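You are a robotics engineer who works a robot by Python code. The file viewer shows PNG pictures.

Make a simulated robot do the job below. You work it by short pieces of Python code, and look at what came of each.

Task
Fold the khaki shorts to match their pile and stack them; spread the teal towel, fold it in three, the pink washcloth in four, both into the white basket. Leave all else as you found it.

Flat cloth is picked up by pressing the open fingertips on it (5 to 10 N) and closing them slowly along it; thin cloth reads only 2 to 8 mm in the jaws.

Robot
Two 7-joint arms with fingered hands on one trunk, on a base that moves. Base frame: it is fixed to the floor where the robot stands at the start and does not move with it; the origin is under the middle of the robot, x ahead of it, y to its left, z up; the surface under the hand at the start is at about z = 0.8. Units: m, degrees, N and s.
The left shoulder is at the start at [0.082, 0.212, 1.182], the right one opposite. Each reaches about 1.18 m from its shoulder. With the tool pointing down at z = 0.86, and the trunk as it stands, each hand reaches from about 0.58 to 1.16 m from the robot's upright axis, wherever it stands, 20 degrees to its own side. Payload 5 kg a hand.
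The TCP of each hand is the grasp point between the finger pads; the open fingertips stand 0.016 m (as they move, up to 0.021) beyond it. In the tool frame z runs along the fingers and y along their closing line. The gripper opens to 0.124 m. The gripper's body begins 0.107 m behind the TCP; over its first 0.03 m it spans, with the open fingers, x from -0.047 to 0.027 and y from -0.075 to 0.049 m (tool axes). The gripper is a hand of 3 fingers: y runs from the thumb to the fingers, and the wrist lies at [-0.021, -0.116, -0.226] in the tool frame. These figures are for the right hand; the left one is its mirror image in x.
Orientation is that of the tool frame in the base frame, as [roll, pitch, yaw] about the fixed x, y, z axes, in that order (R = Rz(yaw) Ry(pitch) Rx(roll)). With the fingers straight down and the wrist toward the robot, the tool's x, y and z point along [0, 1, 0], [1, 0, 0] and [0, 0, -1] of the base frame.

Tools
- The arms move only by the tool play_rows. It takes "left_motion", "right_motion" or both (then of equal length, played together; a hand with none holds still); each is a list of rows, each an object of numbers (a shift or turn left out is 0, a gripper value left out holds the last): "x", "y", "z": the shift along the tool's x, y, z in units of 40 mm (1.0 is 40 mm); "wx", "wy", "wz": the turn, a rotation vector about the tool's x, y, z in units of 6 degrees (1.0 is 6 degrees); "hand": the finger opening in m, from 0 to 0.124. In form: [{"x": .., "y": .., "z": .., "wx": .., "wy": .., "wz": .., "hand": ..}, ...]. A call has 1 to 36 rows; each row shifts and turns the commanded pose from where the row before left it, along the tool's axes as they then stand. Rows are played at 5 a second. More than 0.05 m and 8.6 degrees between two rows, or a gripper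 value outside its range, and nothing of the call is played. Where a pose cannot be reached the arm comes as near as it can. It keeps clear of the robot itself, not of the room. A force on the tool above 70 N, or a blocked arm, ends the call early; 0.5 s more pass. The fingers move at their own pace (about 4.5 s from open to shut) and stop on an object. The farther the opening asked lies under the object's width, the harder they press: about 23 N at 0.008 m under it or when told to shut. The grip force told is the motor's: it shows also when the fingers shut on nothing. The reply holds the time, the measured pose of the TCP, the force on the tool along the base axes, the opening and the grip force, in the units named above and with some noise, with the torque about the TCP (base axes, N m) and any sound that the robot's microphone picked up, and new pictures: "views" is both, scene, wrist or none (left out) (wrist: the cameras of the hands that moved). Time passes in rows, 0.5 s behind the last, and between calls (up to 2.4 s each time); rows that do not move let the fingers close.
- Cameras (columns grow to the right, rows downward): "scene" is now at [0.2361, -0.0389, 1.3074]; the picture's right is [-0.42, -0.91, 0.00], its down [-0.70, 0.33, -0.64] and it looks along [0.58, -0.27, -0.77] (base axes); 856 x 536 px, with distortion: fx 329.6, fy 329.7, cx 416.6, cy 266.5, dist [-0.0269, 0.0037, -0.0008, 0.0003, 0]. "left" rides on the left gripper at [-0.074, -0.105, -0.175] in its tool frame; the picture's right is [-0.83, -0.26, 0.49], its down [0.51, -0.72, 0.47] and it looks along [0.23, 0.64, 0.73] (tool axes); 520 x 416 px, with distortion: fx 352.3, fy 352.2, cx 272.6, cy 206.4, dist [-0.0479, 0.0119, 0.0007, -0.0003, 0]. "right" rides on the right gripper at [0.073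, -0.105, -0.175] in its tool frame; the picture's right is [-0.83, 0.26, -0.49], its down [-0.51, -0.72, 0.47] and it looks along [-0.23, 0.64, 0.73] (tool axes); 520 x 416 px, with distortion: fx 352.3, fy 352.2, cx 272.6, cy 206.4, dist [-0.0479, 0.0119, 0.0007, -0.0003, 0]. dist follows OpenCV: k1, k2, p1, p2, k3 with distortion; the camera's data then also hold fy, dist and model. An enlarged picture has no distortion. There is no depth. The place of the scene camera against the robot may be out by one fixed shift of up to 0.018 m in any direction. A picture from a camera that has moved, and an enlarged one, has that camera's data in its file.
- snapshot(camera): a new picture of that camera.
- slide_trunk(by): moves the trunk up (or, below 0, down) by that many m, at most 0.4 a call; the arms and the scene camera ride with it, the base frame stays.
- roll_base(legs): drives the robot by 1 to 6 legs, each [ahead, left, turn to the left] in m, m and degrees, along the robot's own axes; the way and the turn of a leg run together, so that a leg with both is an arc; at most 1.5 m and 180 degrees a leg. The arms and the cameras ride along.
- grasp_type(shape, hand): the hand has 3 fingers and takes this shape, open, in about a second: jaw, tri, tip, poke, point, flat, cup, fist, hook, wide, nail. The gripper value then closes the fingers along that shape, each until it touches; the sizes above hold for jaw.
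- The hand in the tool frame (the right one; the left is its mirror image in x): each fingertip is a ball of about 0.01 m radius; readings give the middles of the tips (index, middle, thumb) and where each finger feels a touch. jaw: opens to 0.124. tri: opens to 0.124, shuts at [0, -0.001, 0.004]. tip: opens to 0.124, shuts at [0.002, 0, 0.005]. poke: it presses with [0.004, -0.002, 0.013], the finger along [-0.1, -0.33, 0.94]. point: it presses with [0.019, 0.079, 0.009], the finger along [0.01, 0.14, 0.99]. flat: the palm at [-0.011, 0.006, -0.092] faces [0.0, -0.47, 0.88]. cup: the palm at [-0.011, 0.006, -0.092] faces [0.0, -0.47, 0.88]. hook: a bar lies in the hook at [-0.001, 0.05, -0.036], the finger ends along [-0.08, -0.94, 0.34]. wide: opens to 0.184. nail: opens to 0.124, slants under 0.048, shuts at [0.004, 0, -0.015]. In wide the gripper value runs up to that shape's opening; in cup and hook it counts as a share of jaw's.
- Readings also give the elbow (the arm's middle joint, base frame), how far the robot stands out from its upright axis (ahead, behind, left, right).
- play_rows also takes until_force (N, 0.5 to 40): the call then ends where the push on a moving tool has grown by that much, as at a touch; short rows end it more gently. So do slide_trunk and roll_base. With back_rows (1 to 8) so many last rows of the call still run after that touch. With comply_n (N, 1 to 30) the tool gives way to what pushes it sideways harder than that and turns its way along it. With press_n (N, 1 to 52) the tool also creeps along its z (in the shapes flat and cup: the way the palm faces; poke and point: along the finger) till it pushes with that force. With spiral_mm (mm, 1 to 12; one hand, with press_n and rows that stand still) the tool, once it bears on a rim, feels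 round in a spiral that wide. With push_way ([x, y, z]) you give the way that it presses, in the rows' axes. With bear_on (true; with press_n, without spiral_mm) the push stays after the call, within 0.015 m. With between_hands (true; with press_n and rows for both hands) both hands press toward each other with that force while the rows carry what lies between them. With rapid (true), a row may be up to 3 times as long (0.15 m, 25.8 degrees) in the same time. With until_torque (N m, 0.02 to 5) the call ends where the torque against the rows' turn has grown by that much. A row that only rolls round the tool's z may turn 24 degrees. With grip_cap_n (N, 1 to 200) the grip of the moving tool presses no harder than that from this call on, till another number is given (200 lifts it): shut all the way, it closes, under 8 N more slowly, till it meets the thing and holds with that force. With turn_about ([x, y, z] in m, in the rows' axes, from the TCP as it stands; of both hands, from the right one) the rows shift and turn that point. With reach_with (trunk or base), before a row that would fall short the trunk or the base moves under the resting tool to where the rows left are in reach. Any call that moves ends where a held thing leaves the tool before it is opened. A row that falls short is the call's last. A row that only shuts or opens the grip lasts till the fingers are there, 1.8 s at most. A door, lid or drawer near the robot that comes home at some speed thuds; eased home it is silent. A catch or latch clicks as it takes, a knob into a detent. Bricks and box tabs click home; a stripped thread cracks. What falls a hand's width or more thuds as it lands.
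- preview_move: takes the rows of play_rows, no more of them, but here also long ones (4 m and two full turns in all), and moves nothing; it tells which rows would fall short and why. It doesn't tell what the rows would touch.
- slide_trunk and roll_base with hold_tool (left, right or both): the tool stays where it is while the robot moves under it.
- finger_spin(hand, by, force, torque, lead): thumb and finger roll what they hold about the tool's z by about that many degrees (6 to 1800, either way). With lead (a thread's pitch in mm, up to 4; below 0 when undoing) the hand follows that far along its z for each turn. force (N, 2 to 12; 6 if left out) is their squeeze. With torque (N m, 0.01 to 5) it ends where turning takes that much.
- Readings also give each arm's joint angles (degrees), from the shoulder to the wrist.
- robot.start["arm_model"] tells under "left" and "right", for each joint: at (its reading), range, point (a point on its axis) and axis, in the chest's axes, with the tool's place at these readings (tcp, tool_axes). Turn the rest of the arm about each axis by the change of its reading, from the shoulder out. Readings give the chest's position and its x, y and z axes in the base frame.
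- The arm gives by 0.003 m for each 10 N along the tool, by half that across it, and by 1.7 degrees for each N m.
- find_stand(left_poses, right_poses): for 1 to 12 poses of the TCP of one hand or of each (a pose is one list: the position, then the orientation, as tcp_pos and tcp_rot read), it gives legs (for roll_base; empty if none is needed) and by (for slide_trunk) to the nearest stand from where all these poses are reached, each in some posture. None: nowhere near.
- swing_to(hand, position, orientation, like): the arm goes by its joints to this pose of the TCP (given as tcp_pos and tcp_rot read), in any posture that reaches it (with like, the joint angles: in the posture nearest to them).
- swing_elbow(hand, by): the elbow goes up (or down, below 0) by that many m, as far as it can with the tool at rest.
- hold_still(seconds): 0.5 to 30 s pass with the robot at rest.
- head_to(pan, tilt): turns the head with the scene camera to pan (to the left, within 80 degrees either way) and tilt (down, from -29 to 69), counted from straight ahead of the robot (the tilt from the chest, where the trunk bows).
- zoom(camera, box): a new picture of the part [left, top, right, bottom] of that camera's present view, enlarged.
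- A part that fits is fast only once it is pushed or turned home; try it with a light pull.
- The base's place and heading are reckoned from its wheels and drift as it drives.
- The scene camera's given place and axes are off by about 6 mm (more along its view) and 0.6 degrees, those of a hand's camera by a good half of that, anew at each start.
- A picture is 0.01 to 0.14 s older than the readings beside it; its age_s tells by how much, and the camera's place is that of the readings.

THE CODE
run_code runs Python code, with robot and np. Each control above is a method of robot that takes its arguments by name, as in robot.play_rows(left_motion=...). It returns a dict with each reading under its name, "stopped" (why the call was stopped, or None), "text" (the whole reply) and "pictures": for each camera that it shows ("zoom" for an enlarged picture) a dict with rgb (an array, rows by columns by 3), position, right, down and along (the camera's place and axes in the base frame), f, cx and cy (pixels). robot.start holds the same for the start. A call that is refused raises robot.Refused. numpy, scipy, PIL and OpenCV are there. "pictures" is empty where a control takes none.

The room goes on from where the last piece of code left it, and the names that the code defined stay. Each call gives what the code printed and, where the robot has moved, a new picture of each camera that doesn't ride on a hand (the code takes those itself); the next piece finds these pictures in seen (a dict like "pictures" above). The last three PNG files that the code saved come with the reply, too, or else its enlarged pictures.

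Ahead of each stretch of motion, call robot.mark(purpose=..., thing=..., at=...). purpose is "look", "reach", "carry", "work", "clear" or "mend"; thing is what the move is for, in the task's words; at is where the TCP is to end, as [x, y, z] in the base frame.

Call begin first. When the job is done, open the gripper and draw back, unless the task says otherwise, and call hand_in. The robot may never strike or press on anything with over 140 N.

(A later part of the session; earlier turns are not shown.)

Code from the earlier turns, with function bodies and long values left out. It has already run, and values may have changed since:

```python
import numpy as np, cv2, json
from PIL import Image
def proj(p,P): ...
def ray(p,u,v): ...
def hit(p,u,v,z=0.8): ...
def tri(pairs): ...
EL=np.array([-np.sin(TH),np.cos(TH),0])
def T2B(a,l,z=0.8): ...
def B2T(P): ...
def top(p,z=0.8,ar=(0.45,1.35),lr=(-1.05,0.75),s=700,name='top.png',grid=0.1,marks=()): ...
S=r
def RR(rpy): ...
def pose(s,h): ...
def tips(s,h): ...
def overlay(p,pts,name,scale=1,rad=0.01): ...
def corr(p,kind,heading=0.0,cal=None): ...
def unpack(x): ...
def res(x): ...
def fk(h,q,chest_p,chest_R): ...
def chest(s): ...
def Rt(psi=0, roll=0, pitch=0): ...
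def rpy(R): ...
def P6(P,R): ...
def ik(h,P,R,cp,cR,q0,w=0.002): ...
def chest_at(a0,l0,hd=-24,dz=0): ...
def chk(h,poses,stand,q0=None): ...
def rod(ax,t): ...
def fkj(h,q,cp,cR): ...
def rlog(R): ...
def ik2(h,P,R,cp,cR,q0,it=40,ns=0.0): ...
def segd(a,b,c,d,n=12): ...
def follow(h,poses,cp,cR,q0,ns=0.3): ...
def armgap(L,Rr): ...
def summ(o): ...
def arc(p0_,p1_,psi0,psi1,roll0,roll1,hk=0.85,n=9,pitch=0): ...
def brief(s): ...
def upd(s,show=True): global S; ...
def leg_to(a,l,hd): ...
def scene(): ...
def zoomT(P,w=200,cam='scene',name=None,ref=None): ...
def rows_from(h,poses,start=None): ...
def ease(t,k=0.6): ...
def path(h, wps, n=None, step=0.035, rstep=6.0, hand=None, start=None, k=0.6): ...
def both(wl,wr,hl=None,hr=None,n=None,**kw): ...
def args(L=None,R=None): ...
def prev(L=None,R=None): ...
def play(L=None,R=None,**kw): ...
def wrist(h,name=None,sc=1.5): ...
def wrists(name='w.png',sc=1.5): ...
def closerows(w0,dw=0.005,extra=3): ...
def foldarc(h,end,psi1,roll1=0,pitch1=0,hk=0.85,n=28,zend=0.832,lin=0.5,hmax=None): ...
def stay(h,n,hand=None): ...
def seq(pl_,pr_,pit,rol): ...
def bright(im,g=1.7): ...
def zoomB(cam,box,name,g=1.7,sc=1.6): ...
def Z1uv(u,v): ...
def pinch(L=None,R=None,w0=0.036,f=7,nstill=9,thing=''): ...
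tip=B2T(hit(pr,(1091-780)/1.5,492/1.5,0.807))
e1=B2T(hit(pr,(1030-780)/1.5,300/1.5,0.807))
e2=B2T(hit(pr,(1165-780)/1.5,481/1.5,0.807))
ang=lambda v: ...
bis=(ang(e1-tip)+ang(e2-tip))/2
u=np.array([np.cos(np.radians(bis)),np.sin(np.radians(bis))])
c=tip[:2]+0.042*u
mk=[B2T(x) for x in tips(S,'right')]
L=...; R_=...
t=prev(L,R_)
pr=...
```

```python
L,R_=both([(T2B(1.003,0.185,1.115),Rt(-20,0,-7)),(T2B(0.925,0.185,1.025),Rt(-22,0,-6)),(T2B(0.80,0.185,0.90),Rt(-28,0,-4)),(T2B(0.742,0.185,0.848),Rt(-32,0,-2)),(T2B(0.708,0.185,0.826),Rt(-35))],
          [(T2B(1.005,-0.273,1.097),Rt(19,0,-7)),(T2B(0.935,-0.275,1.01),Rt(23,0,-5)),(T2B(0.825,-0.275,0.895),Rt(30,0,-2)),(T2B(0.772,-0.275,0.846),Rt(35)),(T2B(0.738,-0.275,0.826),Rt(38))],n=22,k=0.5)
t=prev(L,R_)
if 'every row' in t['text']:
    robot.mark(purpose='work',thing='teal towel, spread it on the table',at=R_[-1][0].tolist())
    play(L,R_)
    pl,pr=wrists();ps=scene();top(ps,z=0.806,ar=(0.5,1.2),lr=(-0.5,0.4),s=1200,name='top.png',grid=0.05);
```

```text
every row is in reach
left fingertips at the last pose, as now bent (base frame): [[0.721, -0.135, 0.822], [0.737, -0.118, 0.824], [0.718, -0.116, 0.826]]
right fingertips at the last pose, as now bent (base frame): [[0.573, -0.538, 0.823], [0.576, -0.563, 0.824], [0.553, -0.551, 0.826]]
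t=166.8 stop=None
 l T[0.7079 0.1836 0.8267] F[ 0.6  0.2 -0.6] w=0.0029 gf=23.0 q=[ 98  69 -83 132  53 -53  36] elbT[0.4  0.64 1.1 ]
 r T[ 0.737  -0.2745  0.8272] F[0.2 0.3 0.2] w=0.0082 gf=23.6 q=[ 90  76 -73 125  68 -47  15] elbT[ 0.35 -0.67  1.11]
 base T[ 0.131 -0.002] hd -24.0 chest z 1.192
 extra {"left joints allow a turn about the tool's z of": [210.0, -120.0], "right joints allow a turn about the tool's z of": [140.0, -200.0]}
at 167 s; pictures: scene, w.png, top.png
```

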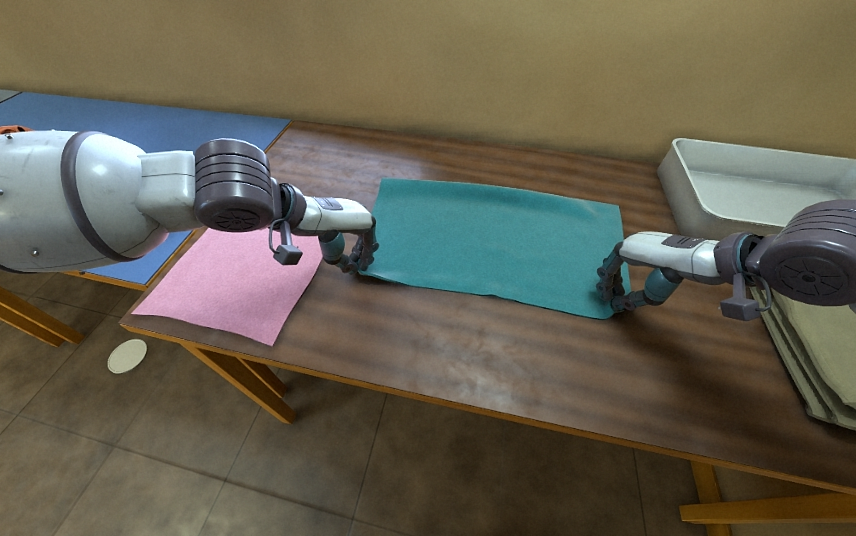

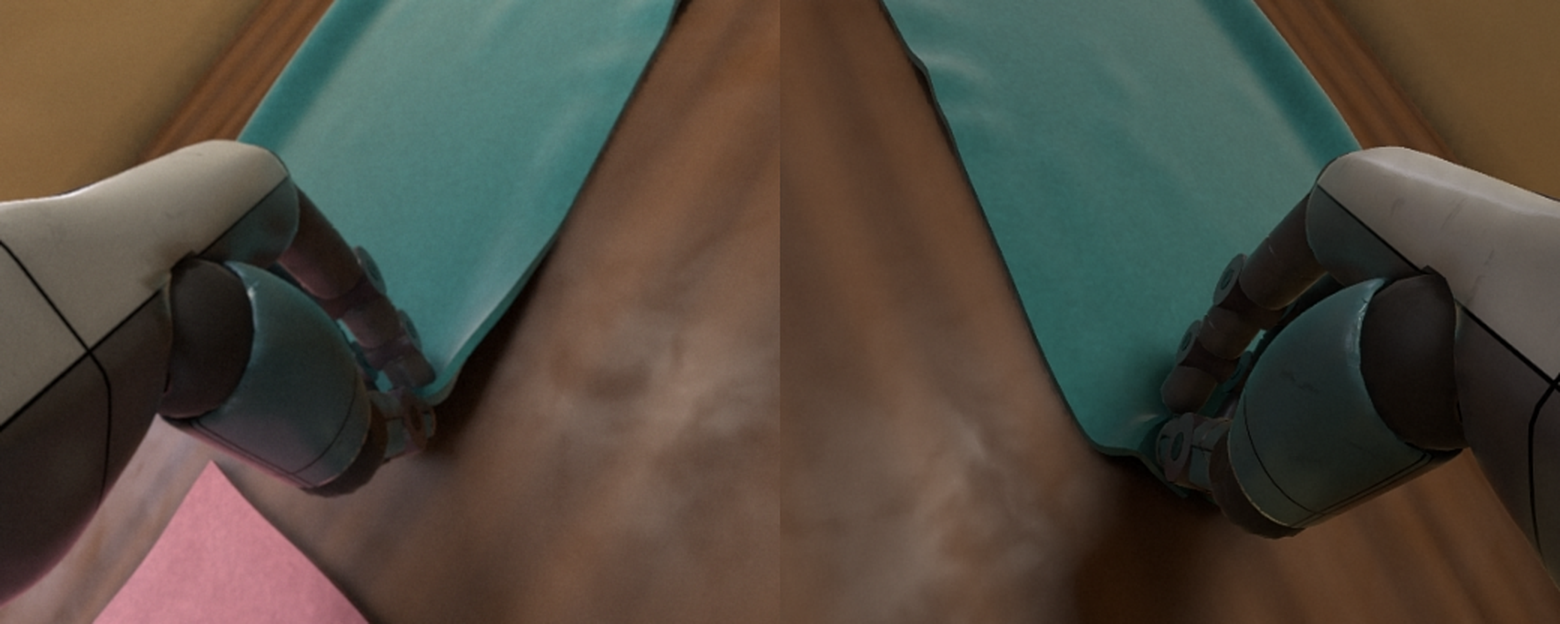

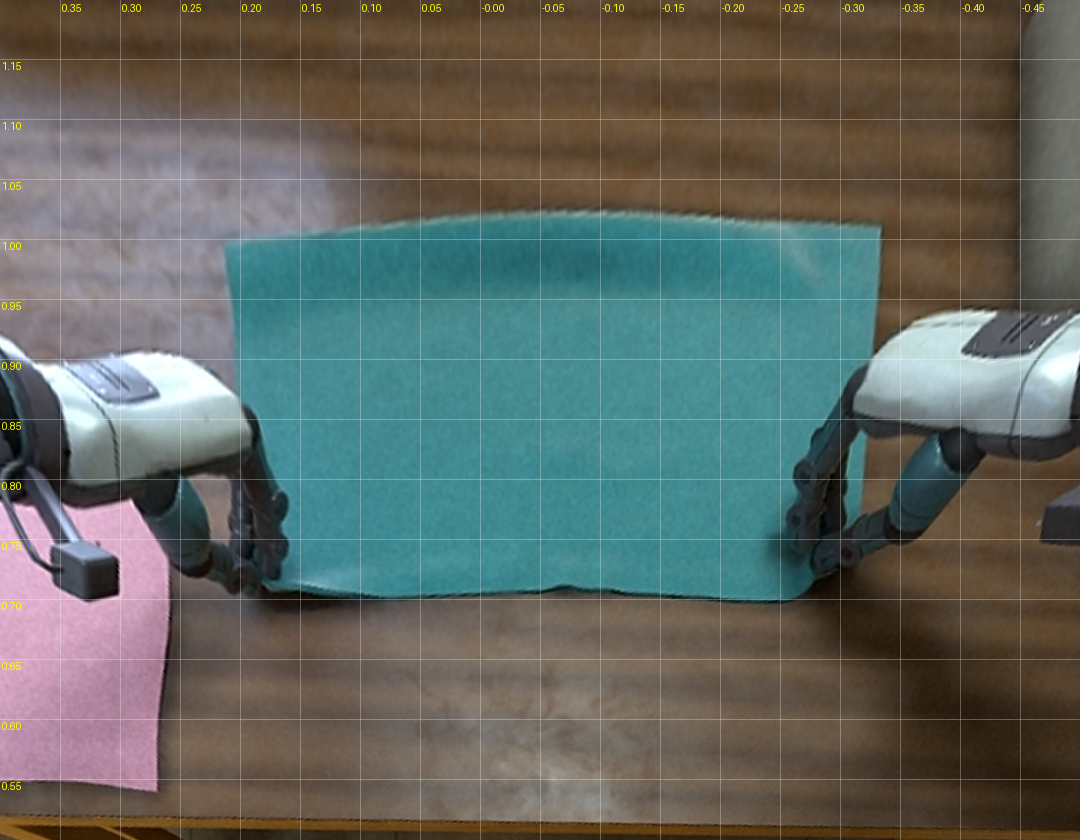

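```python
z=zoomT(T2B(0.97,0.12,0.81),w=150);Image.fromarray(bright(z['rgb'],1.3)).resize((1284,804)).save('z1.png')
z=zoomT(T2B(0.97,-0.24,0.81),w=150);Image.fromarray(bright(z['rgb'],1.3)).resize((1284,804)).save('z2.png')
z=zoomB('right',[200,0,400,160],'z3.png',sc=1.6)
```

```text
at 167 s; pictures: z1.png, z2.png, z3.png
```

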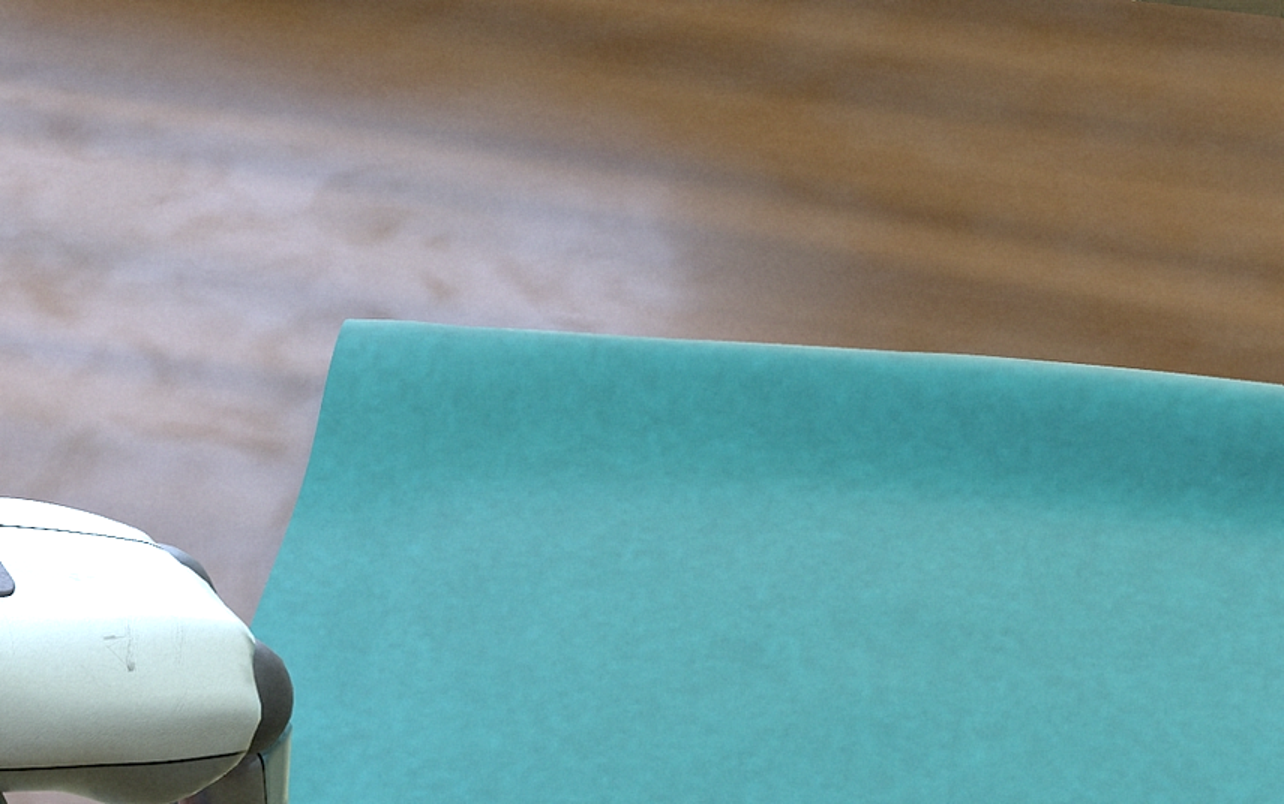

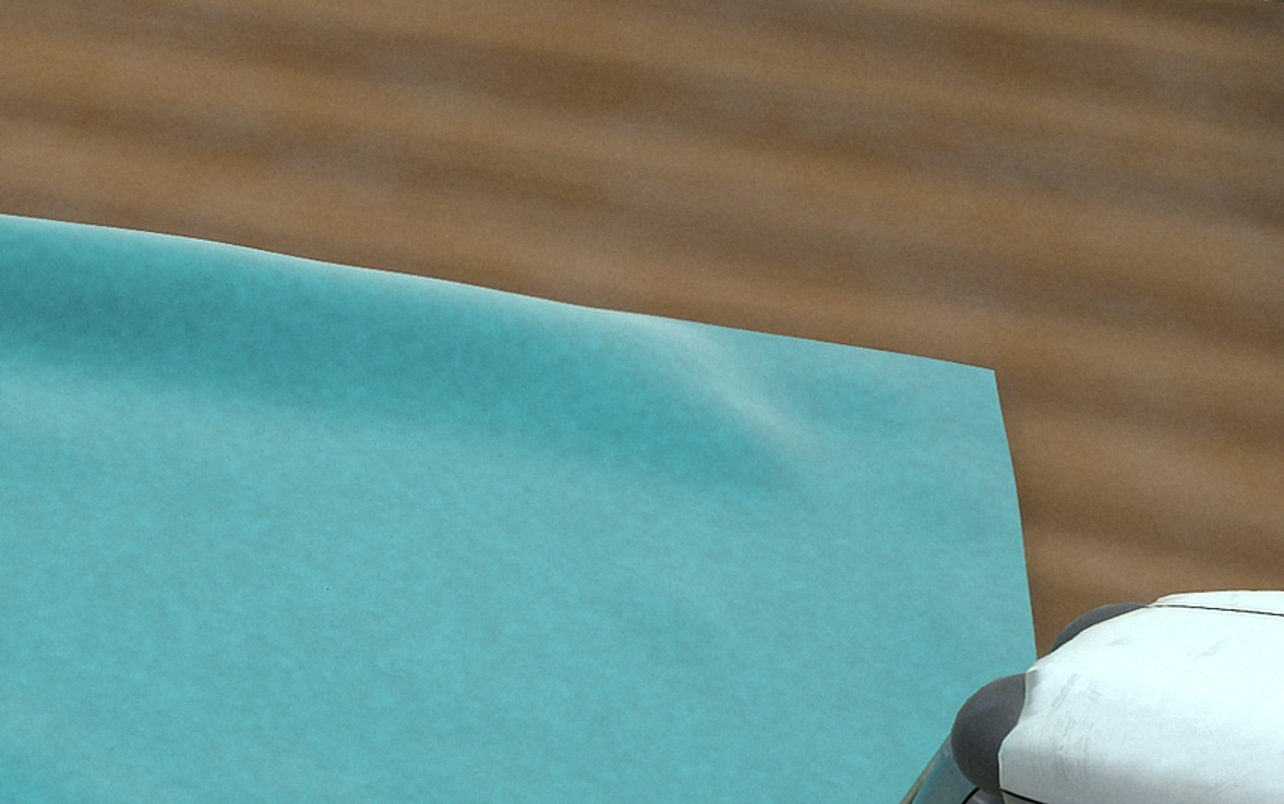

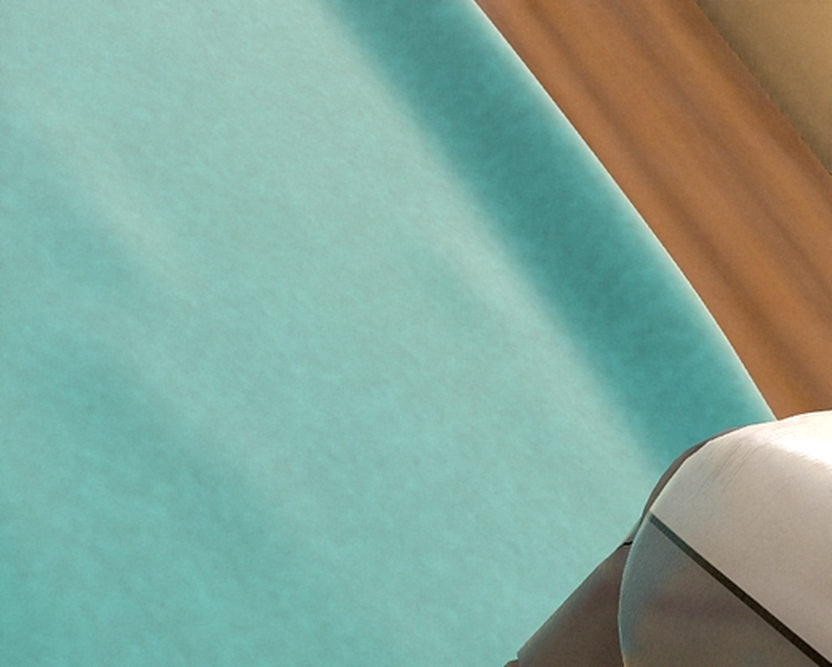

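```python
L,R_=both([(T2B(0.672,0.187,0.826),Rt(-35))],[(T2B(0.703,-0.277,0.826),Rt(38))],n=4,k=0.3)
robot.mark(purpose='work',thing='teal towel, draw it flat',at=R_[-1][0].tolist())
play(L,R_)
ps=scene();top(ps,z=0.806,ar=(0.5,1.2),lr=(-0.5,0.4),s=1200,name='top.png',grid=0.05);
z=zoomT(T2B(0.92,-0.06,0.81),w=300,name='z1.png')
```

```text
t=168.2 stop=None
 l T[0.6713 0.1875 0.8256] F[ 0.6  0.1 -0.3] w=0.0029 gf=22.7 q=[ 95  72 -83 137  50 -53  38] elbT[0.37 0.65 1.11]
 r T[ 0.7026 -0.2767  0.8258] F[0.1 0.4 0.2] w=0.0072 gf=23.3 q=[ 88  80 -73 130  65 -46  17] elbT[ 0.32 -0.68  1.12]
 base T[ 0.131 -0.002] hd -24.0 chest z 1.192
 extra {"left joints allow a turn about the tool's z of": [220.0, -120.0], "right joints allow a turn about the tool's z of": [130.0, -200.0]}
at 168 s; pictures: scene, top.png, z1.png
```

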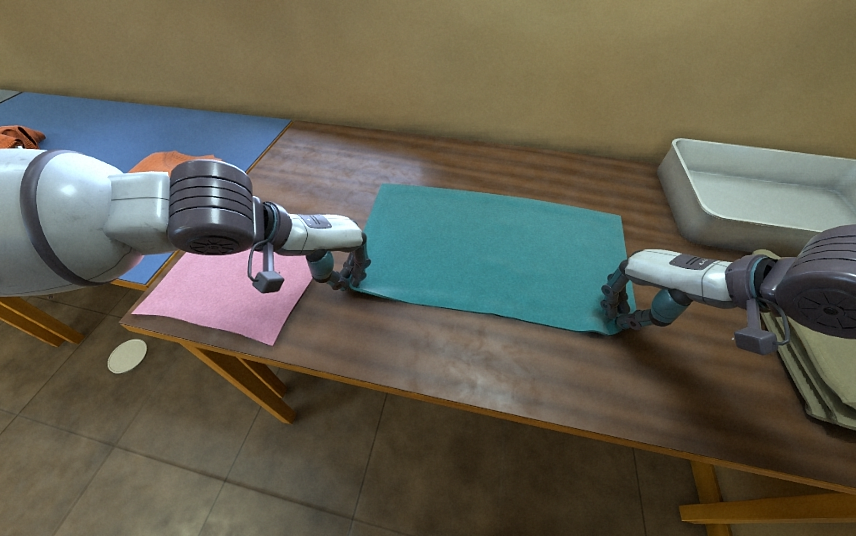

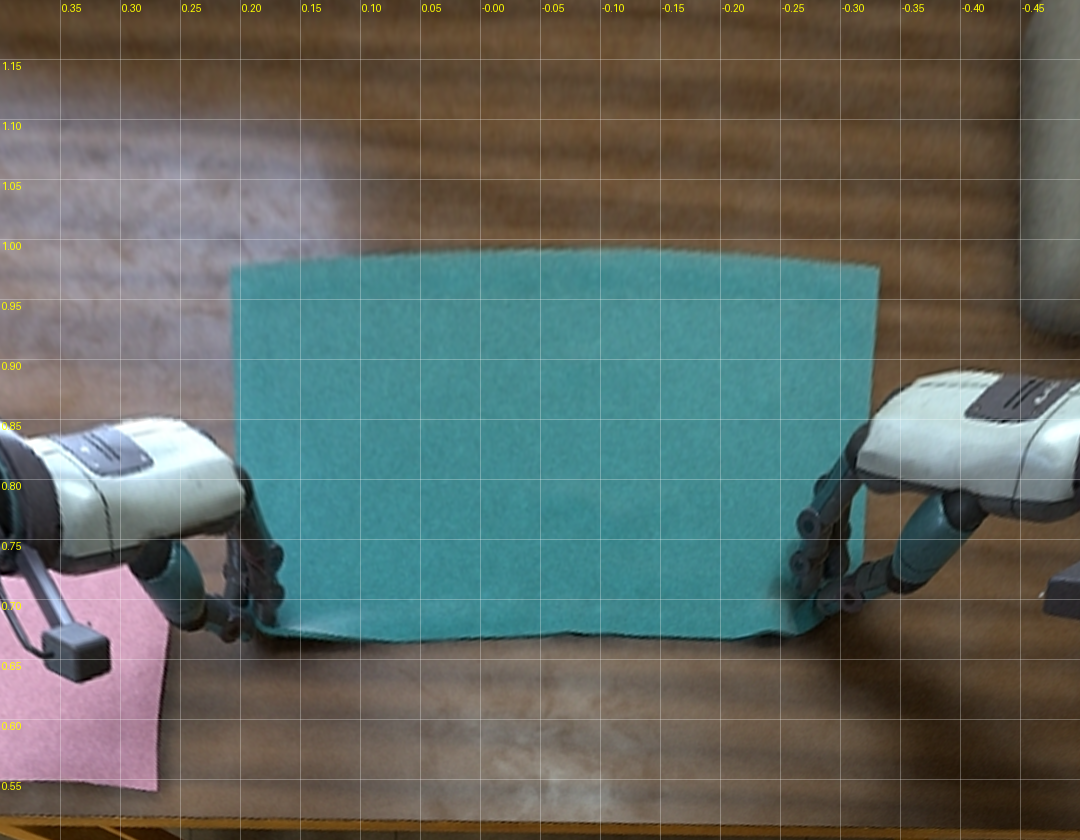

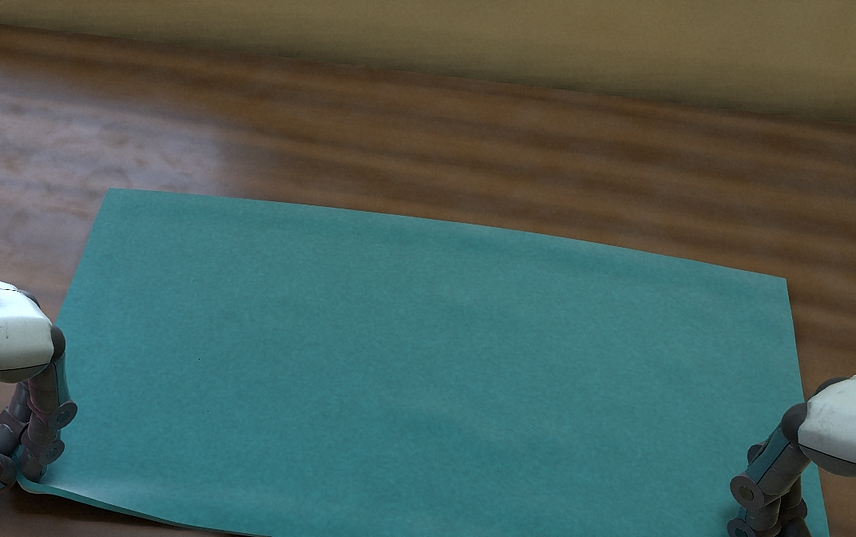

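```python
L0=stay('left',6,0.042);R0=stay('right',6,0.042)
wl=[(T2B(0.668,0.192,0.87),Rt(-36)),(T2B(0.80,0.19,0.92),Rt(-58)),(T2B(0.93,0.175,0.895),Rt(-82)),(T2B(0.945,0.168,0.86),Rt(-88))]
wr=[(T2B(0.70,-0.279,0.87),Rt(39)),(T2B(0.70,-0.12,0.93),Rt(60)),(T2B(0.698,0.10,0.90),Rt(84)),(T2B(0.698,0.162,0.86),Rt(90))]
L=L0+path('left',wl,n=19,k=0.5);R_=R0+path('right',wr,n=19,k=0.5)
t=prev(L,R_)
if 'every row' in t['text']:
    robot.mark(purpose='reach',thing='teal towel, left end',at=L[-1][0].tolist())
    play(L,R_)
    pl,pr=wrists();mk=[B2T(x) for h in('left','right') for x in tips(S,h)]
    top(pl,z=0.806,ar=(0.6,1.05),lr=(0.0,0.3),s=1800,name='t1.png',grid=0.02,marks=mk)
    top(pr,z=0.806,ar=(0.6,1.05),lr=(0.0,0.3),s=1800,name='t2.png',grid=0.02,marks=mk);
```

```text
every row is in reach
left fingertips at the last pose, as now bent (base frame): [[0.919, -0.24, 0.856], [0.943, -0.243, 0.858], [0.933, -0.226, 0.86]]
right fingertips at the last pose, as now bent (base frame): [[0.702, -0.12, 0.855], [0.722, -0.133, 0.856], [0.698, -0.143, 0.857]]
t=174.6 stop=None
 l T[0.9451 0.1674 0.8607] F[0.5 0.2 0. ] w=0.0422 gf=0.1 q=[105  42 -75  78 108 -70 -59] elbT[0.58 0.5  1.08]
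 r T[0.6974 0.1615 0.8591] F[-0.2  0.1 -0.2] w=0.0418 gf=0.1 q=[100  25 -78 112  77 -62  -8] elbT[ 0.63 -0.38  1.03]
 base T[ 0.131 -0.002] hd -24.0 chest z 1.193
 extra {"left joints allow a turn about the tool's z of": [120.0, -210.0], "right joints allow a turn about the tool's z of": [160.0, -170.0]}
at 175 s; pictures: scene, w.png, t1.png, t2.png
```

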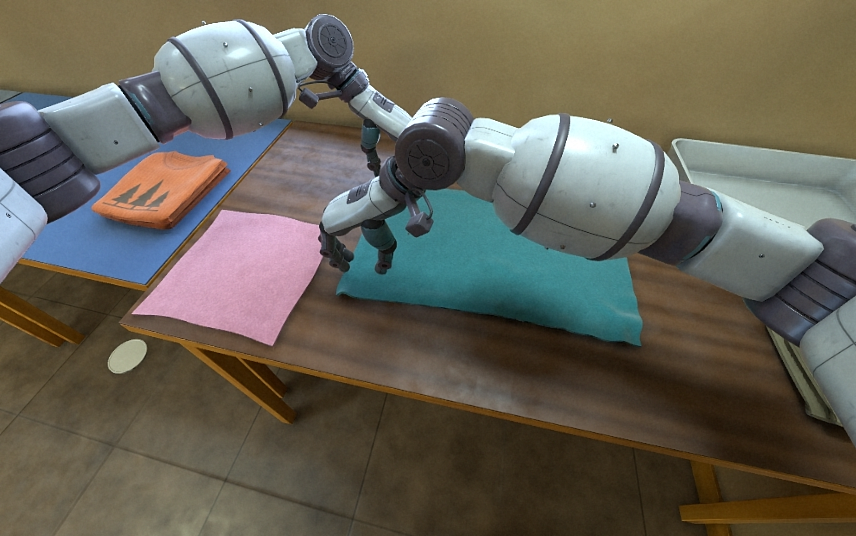

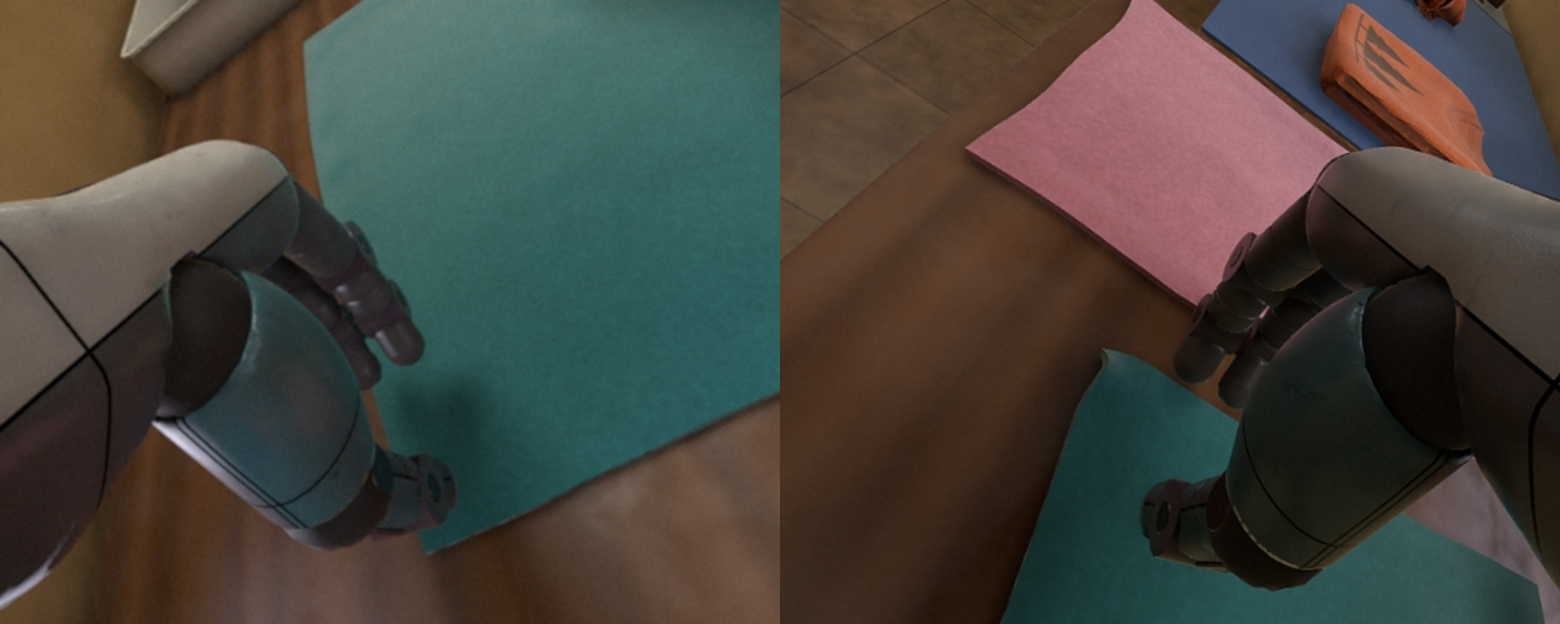

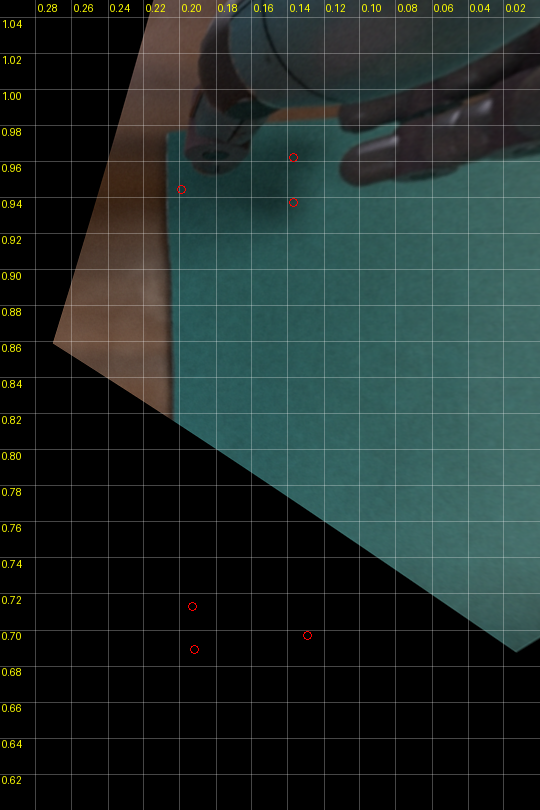

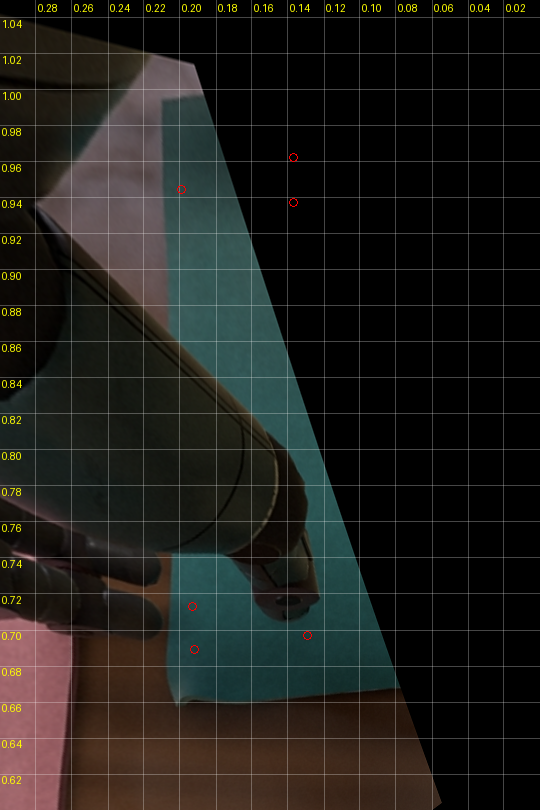

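```python
def pinch2(L=None,R=None,w0=0.042,f=8,nstill=7,thing='',shift=None):
    # shift: dict hand -> base-frame vector the TCP travels while closing
    if L: L=L+[L[-1]]*nstill
    if R: R=R+[R[-1]]*nstill
    hs=[h for h,x in(('left',L),('right',R)) if x]
    play(L,R,press_n=f)
    fz=[-(np.array(S[h+'_force'])@pose(S,h)[1][:,2]) for h in hs]
    if min(fz)<0.6*f: print('no full press',fz);return False
    robot.mark(purpose='work',thing=thing,at=S[hs[0]+'_tcp_pos'])
    a={}
    for h in hs:
        cr=closerows(w0,extra=2);n=max(1,len(cr)-4)
        if shift and h in shift:
            d=pose(S,h)[1].T@np.array(shift[h])/n/0.04
            for r_ in cr[:n]: r_.update(x=float(d[0]),y=float(d[1]))
        a[h+'_motion']=cr
    upd(robot.play_rows(**a,press_n=f));return True
L,R_=both([(T2B(0.945,0.164,0.834),Rt(-88))],[(T2B(0.69,0.163,0.834),Rt(90))],n=3)
ok=pinch2(L,R_,thing='teal towel, pinch its left end',shift=dict(left=-0.015*EL,right=-0.015*EL))
pl,pr=wrists();ps=scene();top(ps,z=0.806,ar=(0.5,1.2),lr=(-0.5,0.4),s=1000,name='top.png',grid=0.05);
```

```text
t=177.1 stop=None
 l T[0.9446 0.1637 0.8175] F[0.2 2.  8.4] w=0.0403 gf=0.0 q=[102  41 -75  76 107 -68 -61] elbT[0.58 0.5  1.06]
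 r T[0.6905 0.1636 0.8209] F[ 1.7 -0.   8.2] w=0.0406 gf=0.1 q=[ 97  25 -80 111  74 -60  -8] elbT[ 0.62 -0.38  1.  ]
 base T[ 0.131 -0.002] hd -24.0 chest z 1.193
 extra {'left_mean force': [1.01, 0.9, 5.55], 'right_mean force': [0.98, -0.47, 6.49], "left joints allow a turn about the tool's z of": [120.0, -210.0], "right joints allow a turn about the tool's z of": [160.0, -180.0]}
t=179.6 stop=None
 l T[0.9446 0.1496 0.8164] F[-1.3  1.   8.6] w=0.0096 gf=22.6 q=[102  40 -75  76 106 -68 -60] elbT[0.58 0.49 1.06]
 r T[0.6898 0.1491 0.8199] F[0.2 2.6 8.3] w=0.0084 gf=23.1 q=[ 96  27 -79 112  75 -60  -9] elbT[ 0.62 -0.4   1.  ]
 base T[ 0.131 -0.002] hd -24.0 chest z 1.193
 extra {'left_mean force': [0.72, 2.32, 9.2], 'right_mean force': [1.68, 2.0, 8.74], "left joints allow a turn about the tool's z of": [120.0, -210.0], "right joints allow a turn about the tool's z of": [160.0, -180.0]}
at 180 s; pictures: scene, w.png, top.png
```

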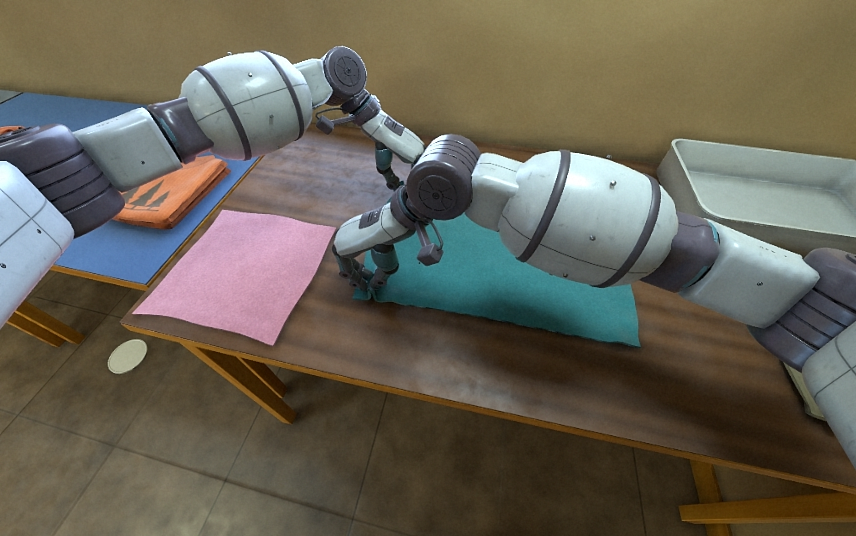

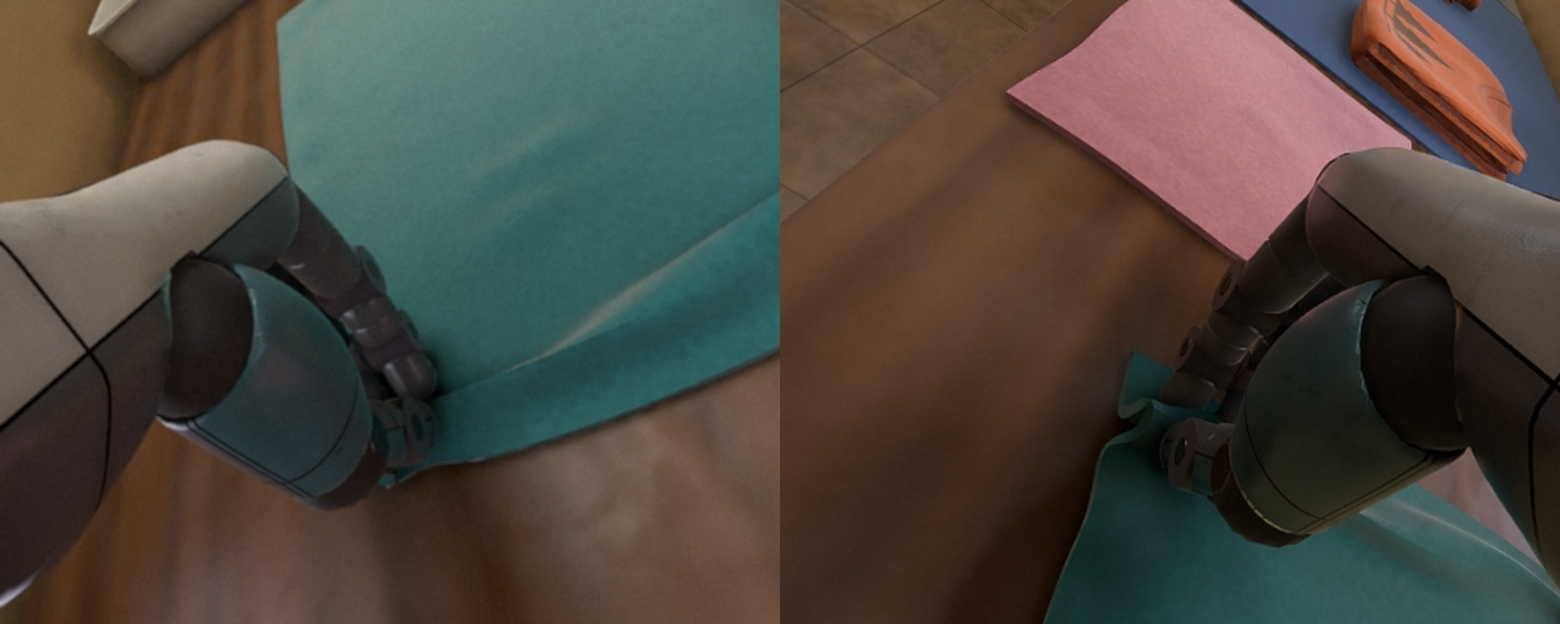

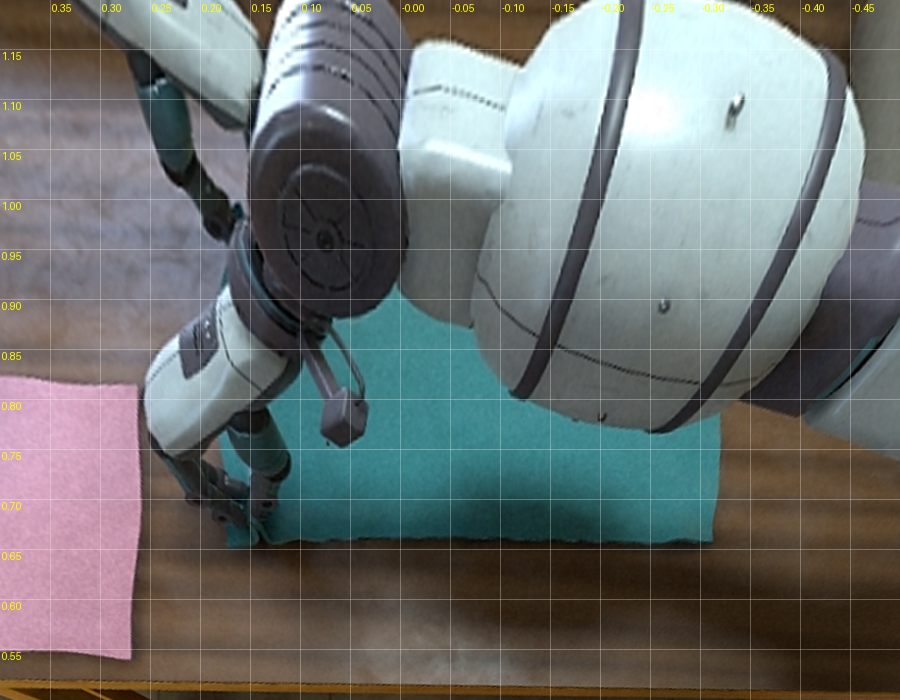

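```python
L=foldarc('left',(0.946,-0.046),-88,20,n=14,zend=0.838,hk=0.8);R_=foldarc('right',(0.691,-0.043),90,20,n=14,zend=0.84,hk=0.8)
t=prev(L,R_)
if 'every row' in t['text']:
    robot.mark(purpose='work',thing='teal towel, fold the left third',at=L[-1][0].tolist())
    play(L,R_)
    pl,pr=wrists();ps=scene();top(ps,z=0.81,ar=(0.55,1.1),lr=(-0.45,0.3),s=1200,name='top.png',grid=0.05);
    z=zoomT(T2B(0.8,-0.03,0.81),w=260,name='z1.png')
```

```text
every row is in reach
left fingertips at the last pose, as now bent (base frame): [[0.834, -0.433, 0.824], [0.856, -0.441, 0.825], [0.847, -0.419, 0.834]]
right fingertips at the last pose, as now bent (base frame): [[0.611, -0.306, 0.836], [0.631, -0.318, 0.836], [0.609, -0.328, 0.832]]
t=182.9 stop=None
 l T[ 0.9454 -0.0462  0.8318] F[-0.1 -0.2  0.8] w=0.0046 gf=22.5 q=[111  17 -86  70  90 -74 -37] elbT[0.67 0.32 1.1 ]
 r T[ 0.6914 -0.0449  0.8362] F[ 0.5  0.2 -0.1] w=0.0048 gf=22.9 q=[ 82  55 -65 119 104 -47 -46] elbT[ 0.45 -0.59  1.  ]
 base T[ 0.131 -0.002] hd -24.0 chest z 1.193
 extra {"left joints allow a turn about the tool's z of": [70.0, -210.0], "right joints allow a turn about the tool's z of": [170.0, -160.0]}
at 183 s; pictures: scene, w.png, top.png, z1.png
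```

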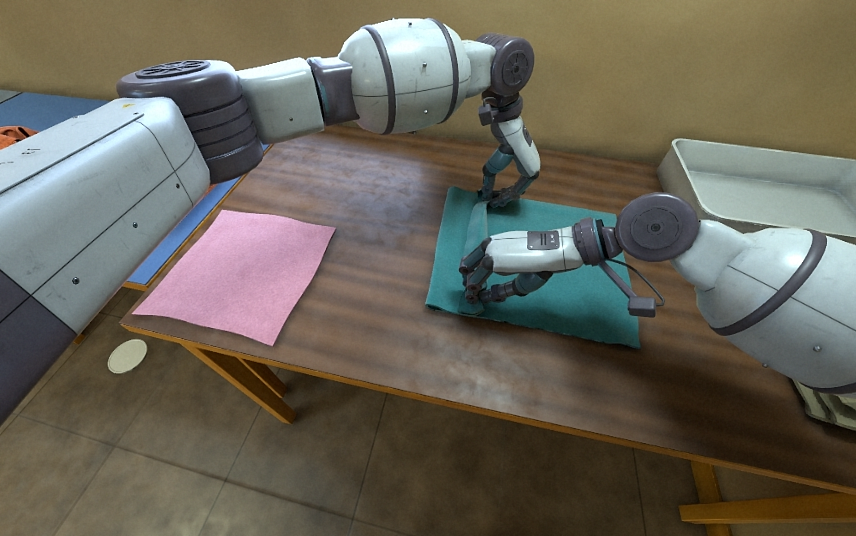

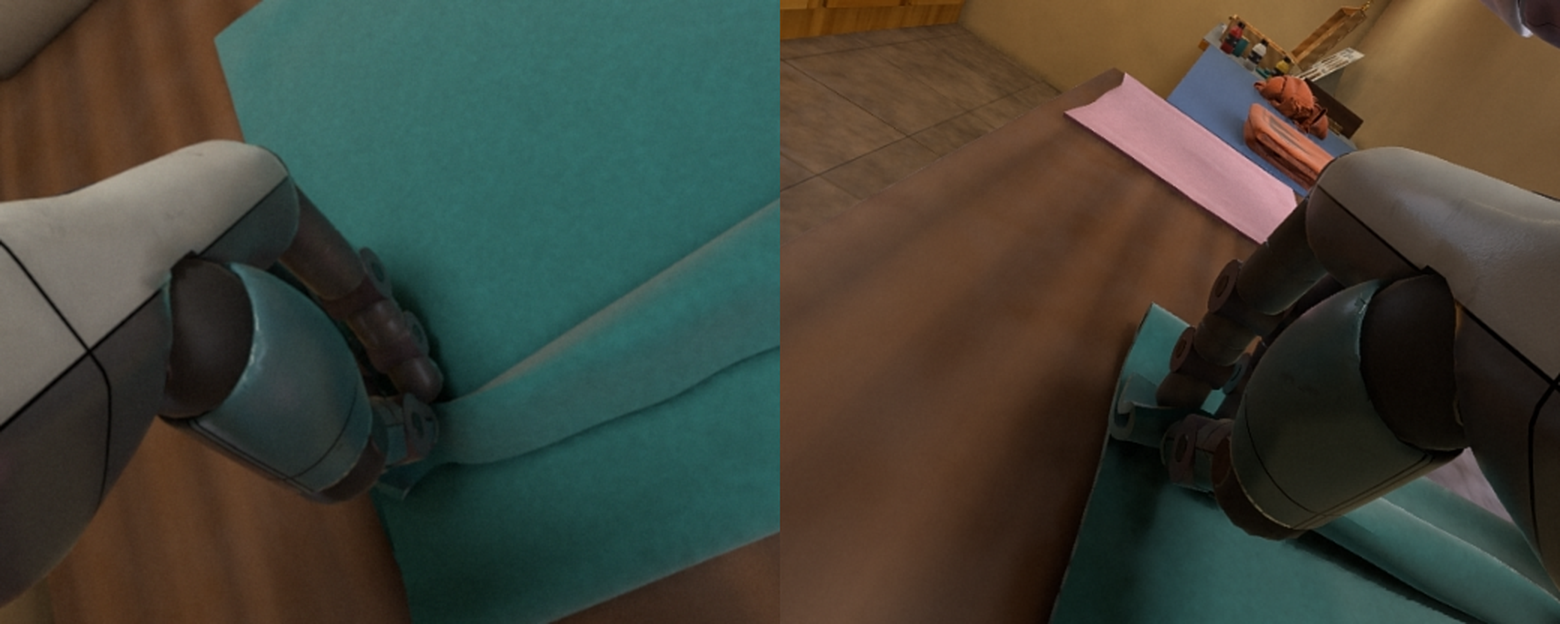

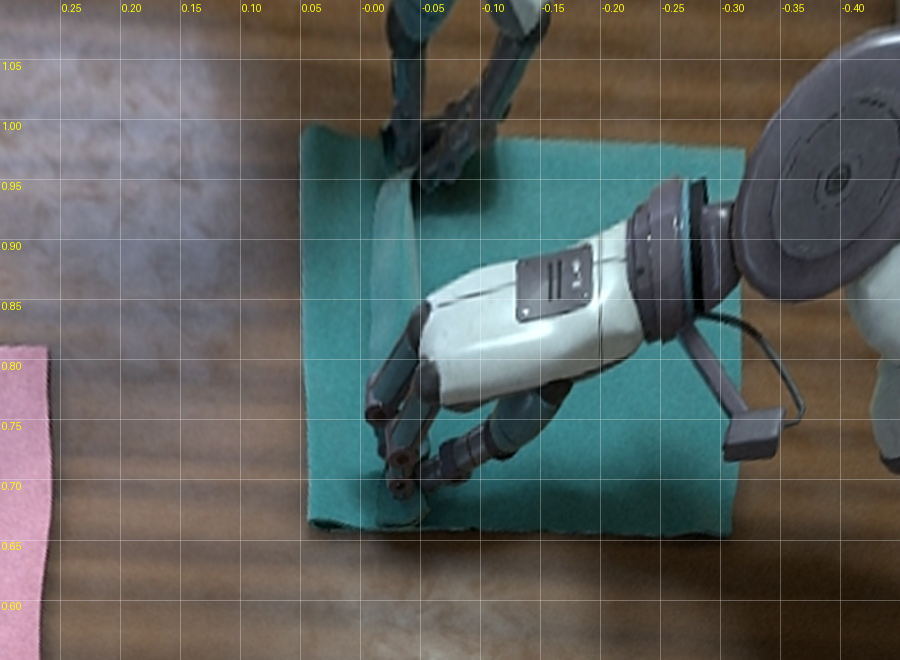

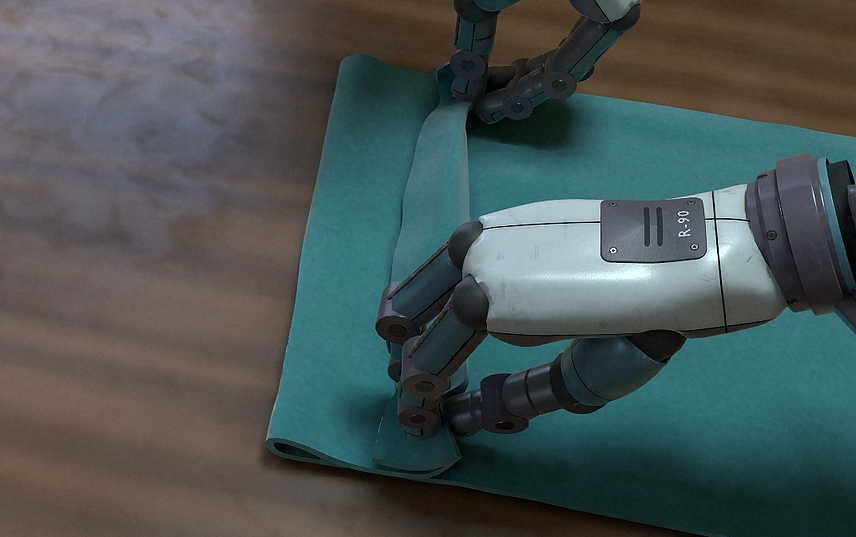

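```python
L0,R0=both([(T2B(0.946,-0.048,0.836),Rt(-88,12))],[(T2B(0.691,-0.047,0.837),Rt(90,12))],n=4,hl=0.042,hr=0.042)
wl=[(T2B(0.946,-0.09,0.832),Rt(-88,5)),(T2B(0.946,-0.145,0.834),Rt(-88,0)),(T2B(0.945,-0.21,0.865),Rt(-88)),(T2B(0.942,-0.278,0.86),Rt(-88))]
wr=[(T2B(0.691,-0.09,0.834),Rt(90,5)),(T2B(0.691,-0.145,0.836),Rt(90,0)),(T2B(0.69,-0.205,0.865),Rt(90)),(T2B(0.688,-0.268,0.86),Rt(90))]
L=L0+path('left',wl,n=17,start=L0[-1][:2],k=0.5);R_=R0+path('right',wr,n=17,start=R0[-1][:2],k=0.5)
t=prev(L,R_)
if 'every row' in t['text']:
    robot.mark(purpose='reach',thing='teal towel, right end',at=L[-1][0].tolist())
    play(L,R_)
    pl,pr=wrists();ps=scene();mk=[B2T(x) for h in('left','right') for x in tips(S,h)]
    top(ps,z=0.808,ar=(0.55,1.1),lr=(-0.45,0.15),s=1400,name='top.png',grid=0.05,marks=mk);
    top(pl,z=0.806,ar=(0.6,1.05),lr=(-0.4,-0.1),s=1800,name='t1.png',grid=0.02,marks=mk);
```

```text
every row is in reach
left fingertips at the last pose, as now bent (base frame): [[0.735, -0.643, 0.856], [0.758, -0.651, 0.857], [0.75, -0.629, 0.858]]
right fingertips at the last pose, as now bent (base frame): [[0.514, -0.509, 0.854], [0.536, -0.521, 0.856], [0.515, -0.53, 0.858]]
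t=187.6 stop=None
 l T[ 0.9426 -0.2786  0.8594] F[ 0.5  0.2 -0.4] w=0.0401 gf=0.0 q=[108   1 -79  57  95 -61 -38] elbT[0.68 0.18 1.08]
 r T[ 0.6873 -0.2669  0.8588] F[-0.1  0.1 -0.1] w=0.0422 gf=0.1 q=[ 88  73 -65 118 108 -64 -54] elbT[ 0.36 -0.66  1.1 ]
 base T[ 0.131 -0.002] hd -24.0 chest z 1.192
 extra {"left joints allow a turn about the tool's z of": [40.0, -150.0], "right joints allow a turn about the tool's z of": [180.0, -150.0]}
at 188 s; pictures: scene, w.png, top.png, t1.png
```

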